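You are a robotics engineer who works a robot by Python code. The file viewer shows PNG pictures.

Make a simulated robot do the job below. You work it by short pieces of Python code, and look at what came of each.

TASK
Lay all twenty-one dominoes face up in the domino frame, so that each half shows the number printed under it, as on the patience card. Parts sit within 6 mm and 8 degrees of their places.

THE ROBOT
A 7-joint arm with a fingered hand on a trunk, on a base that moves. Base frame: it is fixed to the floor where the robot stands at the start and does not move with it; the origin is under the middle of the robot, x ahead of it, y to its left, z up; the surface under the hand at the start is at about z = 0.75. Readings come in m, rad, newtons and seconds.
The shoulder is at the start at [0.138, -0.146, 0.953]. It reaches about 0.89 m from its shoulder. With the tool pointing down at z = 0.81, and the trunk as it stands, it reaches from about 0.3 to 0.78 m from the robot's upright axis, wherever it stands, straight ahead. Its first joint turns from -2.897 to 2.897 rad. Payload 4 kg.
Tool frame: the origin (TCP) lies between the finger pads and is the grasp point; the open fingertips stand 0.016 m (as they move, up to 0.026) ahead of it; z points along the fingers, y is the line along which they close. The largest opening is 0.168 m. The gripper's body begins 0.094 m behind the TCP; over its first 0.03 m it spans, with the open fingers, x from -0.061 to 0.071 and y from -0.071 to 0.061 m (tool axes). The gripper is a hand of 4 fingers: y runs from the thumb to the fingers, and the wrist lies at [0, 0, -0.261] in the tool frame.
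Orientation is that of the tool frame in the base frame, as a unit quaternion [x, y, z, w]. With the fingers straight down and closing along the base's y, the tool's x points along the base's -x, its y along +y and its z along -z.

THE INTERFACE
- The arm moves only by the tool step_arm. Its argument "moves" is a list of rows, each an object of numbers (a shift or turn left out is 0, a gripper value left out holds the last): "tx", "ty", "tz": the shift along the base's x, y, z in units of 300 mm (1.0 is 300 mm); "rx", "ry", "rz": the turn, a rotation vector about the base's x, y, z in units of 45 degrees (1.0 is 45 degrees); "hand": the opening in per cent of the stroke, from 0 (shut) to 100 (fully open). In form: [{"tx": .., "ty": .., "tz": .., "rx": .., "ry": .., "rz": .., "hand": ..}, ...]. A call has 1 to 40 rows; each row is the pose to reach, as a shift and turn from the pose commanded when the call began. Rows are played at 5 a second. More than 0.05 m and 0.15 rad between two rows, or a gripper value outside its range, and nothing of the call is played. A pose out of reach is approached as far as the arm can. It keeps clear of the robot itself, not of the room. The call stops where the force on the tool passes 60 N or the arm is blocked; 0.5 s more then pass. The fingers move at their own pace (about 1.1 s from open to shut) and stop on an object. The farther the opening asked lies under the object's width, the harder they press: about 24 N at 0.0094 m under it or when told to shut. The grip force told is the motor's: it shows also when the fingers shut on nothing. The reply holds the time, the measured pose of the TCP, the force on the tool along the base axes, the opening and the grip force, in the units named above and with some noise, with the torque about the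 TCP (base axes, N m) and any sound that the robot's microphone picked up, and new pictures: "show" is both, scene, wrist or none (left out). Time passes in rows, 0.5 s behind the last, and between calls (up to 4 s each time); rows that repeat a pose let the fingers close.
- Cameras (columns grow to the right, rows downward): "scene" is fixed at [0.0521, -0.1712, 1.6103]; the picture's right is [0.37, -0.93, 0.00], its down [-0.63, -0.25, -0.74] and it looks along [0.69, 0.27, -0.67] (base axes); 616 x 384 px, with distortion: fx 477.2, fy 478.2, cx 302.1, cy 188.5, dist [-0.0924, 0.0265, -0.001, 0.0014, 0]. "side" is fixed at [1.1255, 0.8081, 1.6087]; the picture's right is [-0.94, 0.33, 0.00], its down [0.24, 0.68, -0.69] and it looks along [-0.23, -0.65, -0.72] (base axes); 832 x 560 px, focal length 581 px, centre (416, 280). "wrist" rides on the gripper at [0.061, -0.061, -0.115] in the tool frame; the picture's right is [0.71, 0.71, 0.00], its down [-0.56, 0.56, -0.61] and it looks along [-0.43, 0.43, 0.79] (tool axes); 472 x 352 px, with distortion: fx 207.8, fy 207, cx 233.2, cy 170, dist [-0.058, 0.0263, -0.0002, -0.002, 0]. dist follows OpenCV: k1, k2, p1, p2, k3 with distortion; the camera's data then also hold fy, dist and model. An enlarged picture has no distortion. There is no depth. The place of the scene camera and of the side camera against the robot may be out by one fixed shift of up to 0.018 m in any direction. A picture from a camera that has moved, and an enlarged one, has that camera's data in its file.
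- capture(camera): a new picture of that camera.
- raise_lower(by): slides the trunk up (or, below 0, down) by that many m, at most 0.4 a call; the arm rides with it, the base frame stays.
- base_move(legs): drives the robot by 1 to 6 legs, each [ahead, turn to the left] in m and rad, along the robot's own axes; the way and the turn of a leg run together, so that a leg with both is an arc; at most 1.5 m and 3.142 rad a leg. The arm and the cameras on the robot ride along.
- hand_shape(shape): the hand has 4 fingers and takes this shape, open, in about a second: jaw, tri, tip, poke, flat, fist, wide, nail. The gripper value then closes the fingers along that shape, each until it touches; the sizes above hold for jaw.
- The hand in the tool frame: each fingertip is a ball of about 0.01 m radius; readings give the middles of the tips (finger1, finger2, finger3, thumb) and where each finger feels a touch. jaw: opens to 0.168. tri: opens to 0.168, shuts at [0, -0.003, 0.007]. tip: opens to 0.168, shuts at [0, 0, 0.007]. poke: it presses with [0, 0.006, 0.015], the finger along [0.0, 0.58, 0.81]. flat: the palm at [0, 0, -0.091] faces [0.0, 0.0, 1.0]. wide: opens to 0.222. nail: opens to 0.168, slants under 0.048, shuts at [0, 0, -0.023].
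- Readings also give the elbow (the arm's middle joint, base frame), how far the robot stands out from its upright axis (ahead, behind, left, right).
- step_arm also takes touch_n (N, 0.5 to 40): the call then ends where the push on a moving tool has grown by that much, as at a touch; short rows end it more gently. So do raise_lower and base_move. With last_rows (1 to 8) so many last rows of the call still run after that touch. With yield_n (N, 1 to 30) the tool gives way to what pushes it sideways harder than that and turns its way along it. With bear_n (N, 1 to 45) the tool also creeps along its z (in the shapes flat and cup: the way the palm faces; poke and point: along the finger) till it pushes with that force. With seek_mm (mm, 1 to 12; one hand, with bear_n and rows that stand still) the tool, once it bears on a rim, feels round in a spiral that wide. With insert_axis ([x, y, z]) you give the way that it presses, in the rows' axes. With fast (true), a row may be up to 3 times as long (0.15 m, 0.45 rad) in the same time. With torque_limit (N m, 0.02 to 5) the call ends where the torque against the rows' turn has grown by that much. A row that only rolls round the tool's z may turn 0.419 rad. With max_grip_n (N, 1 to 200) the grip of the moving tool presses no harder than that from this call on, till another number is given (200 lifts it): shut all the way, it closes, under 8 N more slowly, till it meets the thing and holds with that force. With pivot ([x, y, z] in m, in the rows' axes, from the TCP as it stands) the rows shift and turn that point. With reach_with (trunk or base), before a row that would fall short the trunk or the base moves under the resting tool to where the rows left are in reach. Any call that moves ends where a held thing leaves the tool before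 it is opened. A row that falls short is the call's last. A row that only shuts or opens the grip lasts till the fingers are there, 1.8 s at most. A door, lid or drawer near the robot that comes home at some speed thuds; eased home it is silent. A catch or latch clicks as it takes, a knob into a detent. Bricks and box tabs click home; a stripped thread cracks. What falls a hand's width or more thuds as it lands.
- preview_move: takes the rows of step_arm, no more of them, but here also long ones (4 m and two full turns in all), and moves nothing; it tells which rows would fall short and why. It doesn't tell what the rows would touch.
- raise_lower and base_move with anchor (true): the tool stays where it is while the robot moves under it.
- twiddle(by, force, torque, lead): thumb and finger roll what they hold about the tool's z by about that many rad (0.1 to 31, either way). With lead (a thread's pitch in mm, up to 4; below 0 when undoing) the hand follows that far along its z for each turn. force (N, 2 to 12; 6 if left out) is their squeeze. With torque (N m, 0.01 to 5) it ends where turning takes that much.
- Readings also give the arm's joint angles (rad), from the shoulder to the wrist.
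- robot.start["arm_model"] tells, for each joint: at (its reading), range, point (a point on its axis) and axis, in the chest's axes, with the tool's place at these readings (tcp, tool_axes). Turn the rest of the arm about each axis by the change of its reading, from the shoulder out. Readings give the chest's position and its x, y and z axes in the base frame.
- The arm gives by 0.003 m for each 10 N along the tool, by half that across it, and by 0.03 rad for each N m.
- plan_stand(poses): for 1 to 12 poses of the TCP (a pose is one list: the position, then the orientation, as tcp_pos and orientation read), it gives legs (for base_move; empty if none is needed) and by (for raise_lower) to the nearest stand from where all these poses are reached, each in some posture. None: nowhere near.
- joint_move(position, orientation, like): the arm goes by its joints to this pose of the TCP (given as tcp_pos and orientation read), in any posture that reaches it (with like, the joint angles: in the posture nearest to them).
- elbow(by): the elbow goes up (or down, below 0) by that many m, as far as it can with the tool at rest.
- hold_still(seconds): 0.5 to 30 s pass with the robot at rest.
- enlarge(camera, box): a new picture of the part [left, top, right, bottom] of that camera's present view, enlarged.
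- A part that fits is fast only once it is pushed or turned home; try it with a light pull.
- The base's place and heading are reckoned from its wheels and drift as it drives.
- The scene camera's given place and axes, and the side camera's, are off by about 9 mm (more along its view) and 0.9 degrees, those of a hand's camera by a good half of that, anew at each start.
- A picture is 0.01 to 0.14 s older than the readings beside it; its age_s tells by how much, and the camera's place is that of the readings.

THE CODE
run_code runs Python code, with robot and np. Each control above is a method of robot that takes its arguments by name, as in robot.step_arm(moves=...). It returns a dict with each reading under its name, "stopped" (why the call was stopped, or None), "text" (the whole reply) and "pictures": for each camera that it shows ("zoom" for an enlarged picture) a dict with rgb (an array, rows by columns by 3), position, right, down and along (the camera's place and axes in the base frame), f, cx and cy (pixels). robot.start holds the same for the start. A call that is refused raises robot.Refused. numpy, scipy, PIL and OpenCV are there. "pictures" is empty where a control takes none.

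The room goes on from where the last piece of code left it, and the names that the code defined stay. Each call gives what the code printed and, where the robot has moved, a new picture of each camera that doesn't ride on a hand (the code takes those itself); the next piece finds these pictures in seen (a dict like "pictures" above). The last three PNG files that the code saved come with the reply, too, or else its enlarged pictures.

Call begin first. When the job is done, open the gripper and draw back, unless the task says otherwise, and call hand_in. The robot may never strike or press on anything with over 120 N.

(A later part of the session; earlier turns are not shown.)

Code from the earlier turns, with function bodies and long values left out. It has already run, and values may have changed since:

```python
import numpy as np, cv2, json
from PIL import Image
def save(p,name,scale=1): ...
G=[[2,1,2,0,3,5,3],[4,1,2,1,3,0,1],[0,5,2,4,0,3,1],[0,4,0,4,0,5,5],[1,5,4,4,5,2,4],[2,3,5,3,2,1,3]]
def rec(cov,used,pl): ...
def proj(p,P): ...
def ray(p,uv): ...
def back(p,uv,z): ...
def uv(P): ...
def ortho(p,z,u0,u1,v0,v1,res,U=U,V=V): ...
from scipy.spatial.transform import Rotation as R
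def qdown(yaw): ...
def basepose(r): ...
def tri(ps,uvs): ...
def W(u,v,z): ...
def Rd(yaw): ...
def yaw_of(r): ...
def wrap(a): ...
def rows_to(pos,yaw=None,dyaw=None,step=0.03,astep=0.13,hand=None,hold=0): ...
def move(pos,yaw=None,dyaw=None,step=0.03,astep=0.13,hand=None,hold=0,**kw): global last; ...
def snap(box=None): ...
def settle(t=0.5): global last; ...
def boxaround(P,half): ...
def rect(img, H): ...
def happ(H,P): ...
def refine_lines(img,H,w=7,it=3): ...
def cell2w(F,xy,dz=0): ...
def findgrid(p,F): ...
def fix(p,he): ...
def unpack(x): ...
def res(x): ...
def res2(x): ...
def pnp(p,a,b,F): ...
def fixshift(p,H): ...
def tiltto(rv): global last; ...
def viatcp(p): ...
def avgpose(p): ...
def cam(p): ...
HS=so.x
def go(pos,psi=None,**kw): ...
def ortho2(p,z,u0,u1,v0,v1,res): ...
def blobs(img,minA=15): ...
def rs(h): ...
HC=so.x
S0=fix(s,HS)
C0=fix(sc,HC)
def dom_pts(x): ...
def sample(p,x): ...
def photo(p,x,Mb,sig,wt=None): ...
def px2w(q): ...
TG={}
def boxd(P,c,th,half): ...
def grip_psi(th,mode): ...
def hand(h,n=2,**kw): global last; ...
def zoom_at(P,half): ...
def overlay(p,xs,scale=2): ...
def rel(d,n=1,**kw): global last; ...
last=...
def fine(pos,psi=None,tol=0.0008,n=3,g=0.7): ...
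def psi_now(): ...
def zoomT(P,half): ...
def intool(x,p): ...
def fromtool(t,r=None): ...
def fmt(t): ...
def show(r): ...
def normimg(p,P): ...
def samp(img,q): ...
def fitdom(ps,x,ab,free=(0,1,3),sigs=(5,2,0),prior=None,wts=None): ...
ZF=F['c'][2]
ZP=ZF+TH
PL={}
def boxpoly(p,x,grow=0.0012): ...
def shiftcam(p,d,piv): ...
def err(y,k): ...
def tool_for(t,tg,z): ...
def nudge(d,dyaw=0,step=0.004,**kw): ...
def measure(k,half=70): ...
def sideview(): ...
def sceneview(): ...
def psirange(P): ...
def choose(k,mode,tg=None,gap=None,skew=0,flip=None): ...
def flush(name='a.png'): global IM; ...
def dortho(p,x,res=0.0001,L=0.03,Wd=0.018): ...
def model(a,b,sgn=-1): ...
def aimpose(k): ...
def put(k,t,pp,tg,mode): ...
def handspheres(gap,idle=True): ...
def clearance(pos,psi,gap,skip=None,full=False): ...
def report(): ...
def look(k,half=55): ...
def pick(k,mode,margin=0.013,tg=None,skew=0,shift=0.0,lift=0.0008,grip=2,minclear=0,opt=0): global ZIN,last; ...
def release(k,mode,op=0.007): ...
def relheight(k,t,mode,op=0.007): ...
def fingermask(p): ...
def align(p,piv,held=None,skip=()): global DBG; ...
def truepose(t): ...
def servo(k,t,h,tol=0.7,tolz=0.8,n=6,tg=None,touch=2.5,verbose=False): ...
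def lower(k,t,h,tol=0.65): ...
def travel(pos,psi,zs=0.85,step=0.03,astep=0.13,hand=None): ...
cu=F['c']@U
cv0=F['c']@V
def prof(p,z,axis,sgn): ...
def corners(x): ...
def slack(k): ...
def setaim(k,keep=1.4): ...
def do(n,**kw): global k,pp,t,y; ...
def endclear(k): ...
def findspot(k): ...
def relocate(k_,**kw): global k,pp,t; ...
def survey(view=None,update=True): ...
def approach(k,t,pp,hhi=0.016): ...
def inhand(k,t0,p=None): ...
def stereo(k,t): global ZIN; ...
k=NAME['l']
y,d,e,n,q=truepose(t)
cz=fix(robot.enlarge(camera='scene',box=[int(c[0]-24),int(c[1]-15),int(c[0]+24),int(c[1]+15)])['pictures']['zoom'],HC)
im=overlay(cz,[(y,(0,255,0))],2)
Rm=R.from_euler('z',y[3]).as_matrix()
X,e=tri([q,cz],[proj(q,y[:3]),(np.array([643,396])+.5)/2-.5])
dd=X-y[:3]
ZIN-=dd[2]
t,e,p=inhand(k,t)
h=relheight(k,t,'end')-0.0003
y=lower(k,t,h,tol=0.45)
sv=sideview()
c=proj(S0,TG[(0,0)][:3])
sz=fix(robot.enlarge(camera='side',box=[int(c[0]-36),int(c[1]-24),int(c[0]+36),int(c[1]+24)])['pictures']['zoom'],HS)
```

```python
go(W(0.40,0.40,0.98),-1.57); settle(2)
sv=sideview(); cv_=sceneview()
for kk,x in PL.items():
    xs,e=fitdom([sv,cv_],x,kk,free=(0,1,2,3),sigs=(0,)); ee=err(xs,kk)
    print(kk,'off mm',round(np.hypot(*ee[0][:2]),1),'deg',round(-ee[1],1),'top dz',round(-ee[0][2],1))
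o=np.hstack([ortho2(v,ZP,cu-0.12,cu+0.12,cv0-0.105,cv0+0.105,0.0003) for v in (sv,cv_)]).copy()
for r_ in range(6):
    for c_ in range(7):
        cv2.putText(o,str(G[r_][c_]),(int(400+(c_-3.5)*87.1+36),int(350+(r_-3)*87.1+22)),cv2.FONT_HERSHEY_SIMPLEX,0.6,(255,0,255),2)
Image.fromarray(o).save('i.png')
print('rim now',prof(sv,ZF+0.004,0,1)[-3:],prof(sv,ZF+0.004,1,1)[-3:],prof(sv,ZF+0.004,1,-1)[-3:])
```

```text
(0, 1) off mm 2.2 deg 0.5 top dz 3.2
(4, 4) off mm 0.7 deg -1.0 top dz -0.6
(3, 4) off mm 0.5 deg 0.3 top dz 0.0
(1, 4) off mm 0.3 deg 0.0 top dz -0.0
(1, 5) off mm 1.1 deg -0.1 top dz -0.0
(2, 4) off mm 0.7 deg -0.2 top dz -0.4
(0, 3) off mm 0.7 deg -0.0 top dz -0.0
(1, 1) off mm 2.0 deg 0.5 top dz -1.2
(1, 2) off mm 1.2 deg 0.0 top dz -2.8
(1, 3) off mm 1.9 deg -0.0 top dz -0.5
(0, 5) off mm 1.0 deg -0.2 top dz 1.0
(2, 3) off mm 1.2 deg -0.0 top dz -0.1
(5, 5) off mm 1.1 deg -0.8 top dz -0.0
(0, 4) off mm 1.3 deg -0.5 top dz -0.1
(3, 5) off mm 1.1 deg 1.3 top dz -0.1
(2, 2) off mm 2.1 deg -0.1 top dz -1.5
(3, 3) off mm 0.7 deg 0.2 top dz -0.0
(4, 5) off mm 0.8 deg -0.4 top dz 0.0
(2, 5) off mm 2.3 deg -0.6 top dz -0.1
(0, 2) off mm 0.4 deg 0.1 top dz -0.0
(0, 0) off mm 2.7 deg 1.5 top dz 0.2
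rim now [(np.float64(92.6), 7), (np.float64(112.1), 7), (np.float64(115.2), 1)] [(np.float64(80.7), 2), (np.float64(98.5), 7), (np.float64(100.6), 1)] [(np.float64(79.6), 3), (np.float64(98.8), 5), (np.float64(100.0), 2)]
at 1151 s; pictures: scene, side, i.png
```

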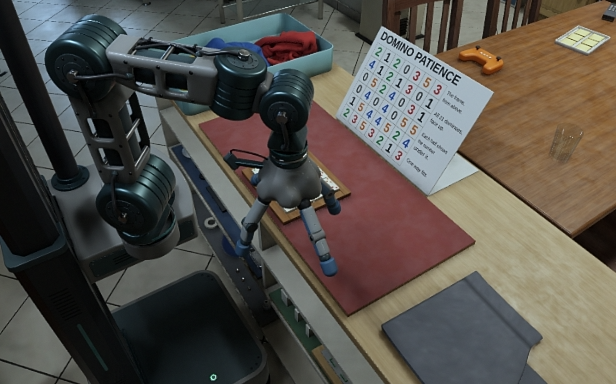

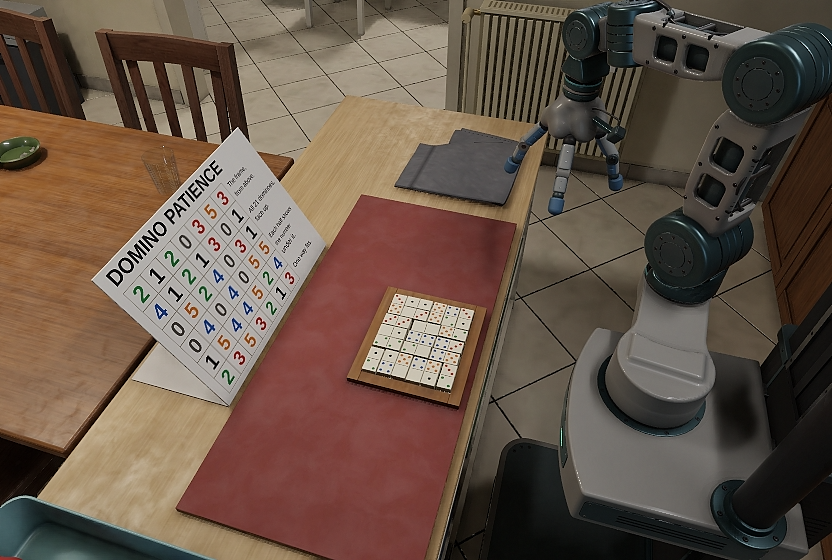

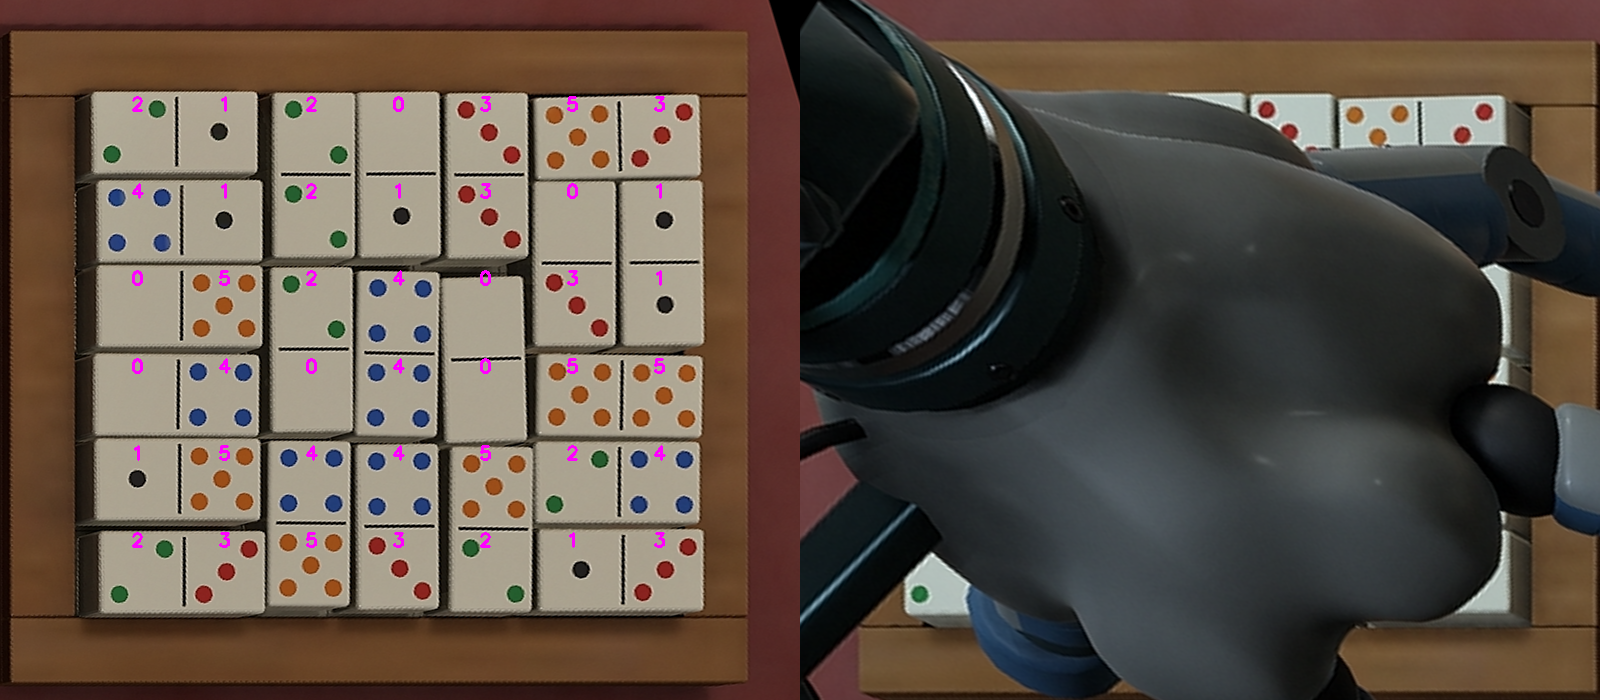

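```python
go(W(0.68,0.56,0.98),-1.57); go(W(0.98,0.45,0.98),-1.0); settle(1)
cv_=sceneview(); save(cv_,'j.png',2)
for kk,x in PL.items():
    xs,e=fitdom([sv,cv_],x,kk,free=(0,1,2,3),sigs=(0,)); ee=err(xs,kk)
    print(kk,'off mm',round(np.hypot(*ee[0][:2]),1),'deg',round(-ee[1],1),'top dz',round(-ee[0][2],1))
print(last['finger_gap'],last.get('touch'))
```

```text
(0, 1) off mm 0.8 deg 0.4 top dz -0.1
(4, 4) off mm 0.9 deg -1.0 top dz -0.0
(3, 4) off mm 0.5 deg 0.3 top dz -0.1
(1, 4) off mm 0.3 deg 0.0 top dz -0.1
(1, 5) off mm 1.1 deg -0.1 top dz -0.1
(2, 4) off mm 0.5 deg -0.2 top dz -0.1
(0, 3) off mm 0.8 deg -0.1 top dz -0.1
(1, 1) off mm 1.0 deg 0.5 top dz -0.1
(1, 2) off mm 1.8 deg 0.0 top dz -0.1
(1, 3) off mm 1.6 deg -0.0 top dz -0.1
(0, 5) off mm 0.5 deg -0.2 top dz -0.1
(2, 3) off mm 1.1 deg -0.0 top dz -0.1
(5, 5) off mm 1.2 deg -0.8 top dz -0.1
(0, 4) off mm 1.3 deg -0.5 top dz -0.1
(3, 5) off mm 1.2 deg 1.3 top dz -0.1
(2, 2) off mm 1.0 deg -0.2 top dz -0.1
(3, 3) off mm 0.7 deg 0.2 top dz -0.1
(4, 5) off mm 0.8 deg -0.4 top dz -0.1
(2, 5) off mm 2.2 deg -0.6 top dz -0.1
(0, 2) off mm 0.5 deg 0.2 top dz -0.1
(0, 0) off mm 2.5 deg 1.5 top dz -0.2
0.1675 None
at 1157 s; pictures: scene, side, j.png
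```

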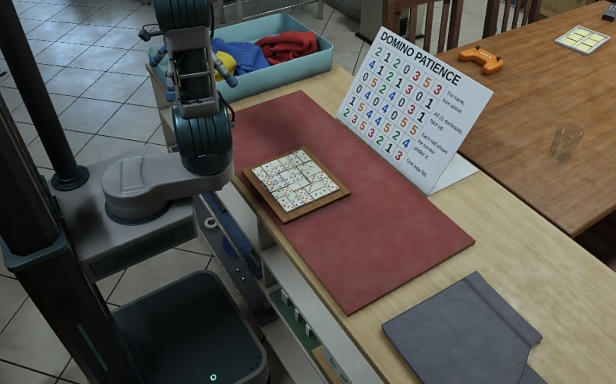

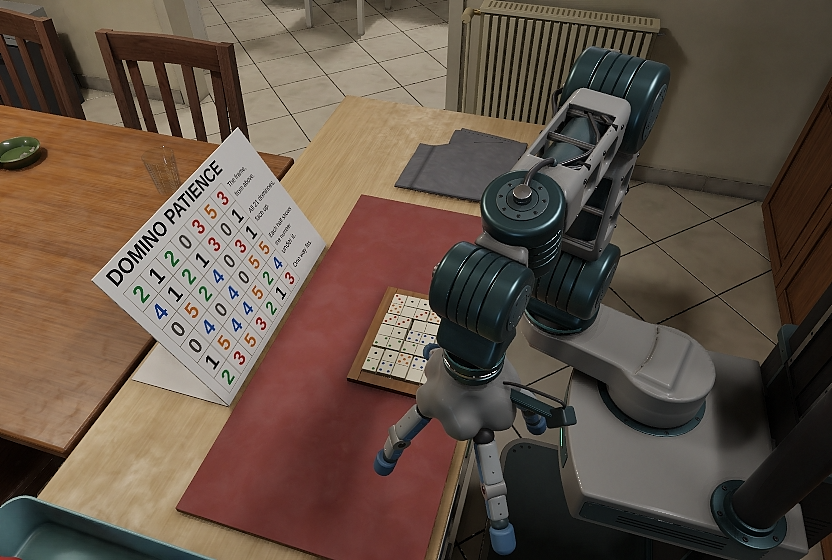

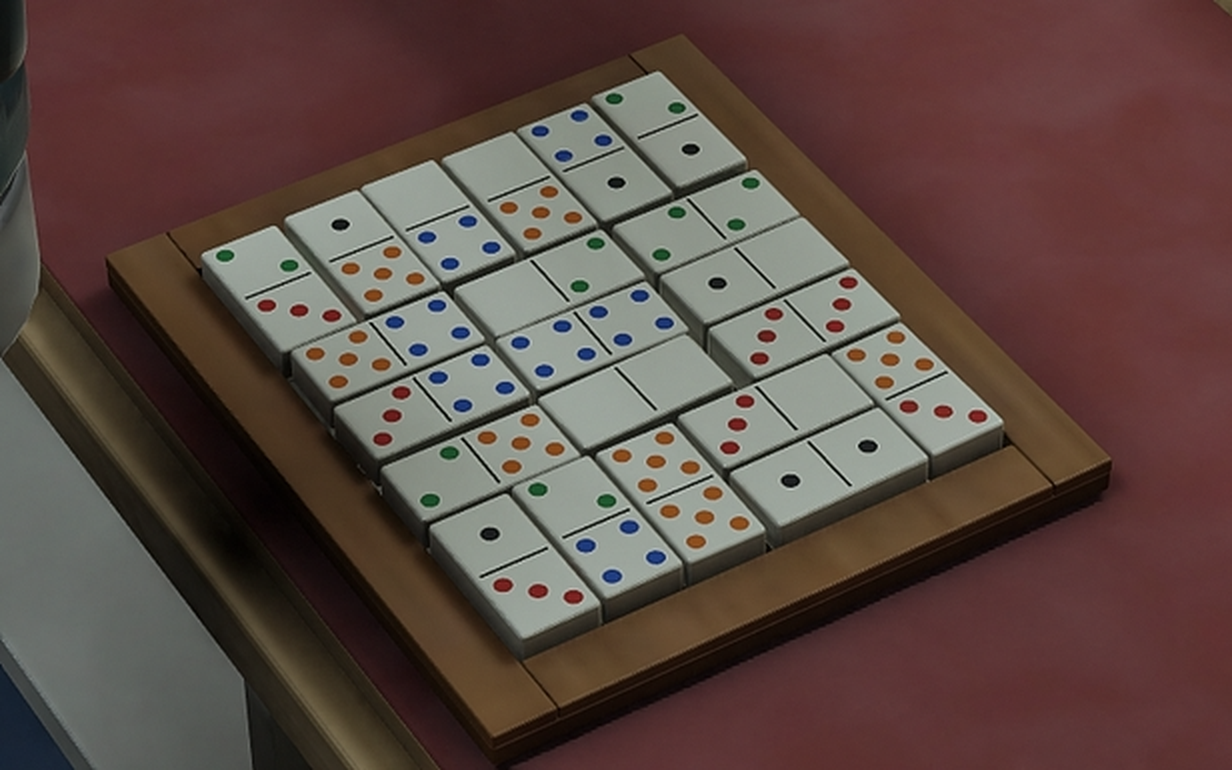

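Request:
hand_in()

```text
Handed in.
```

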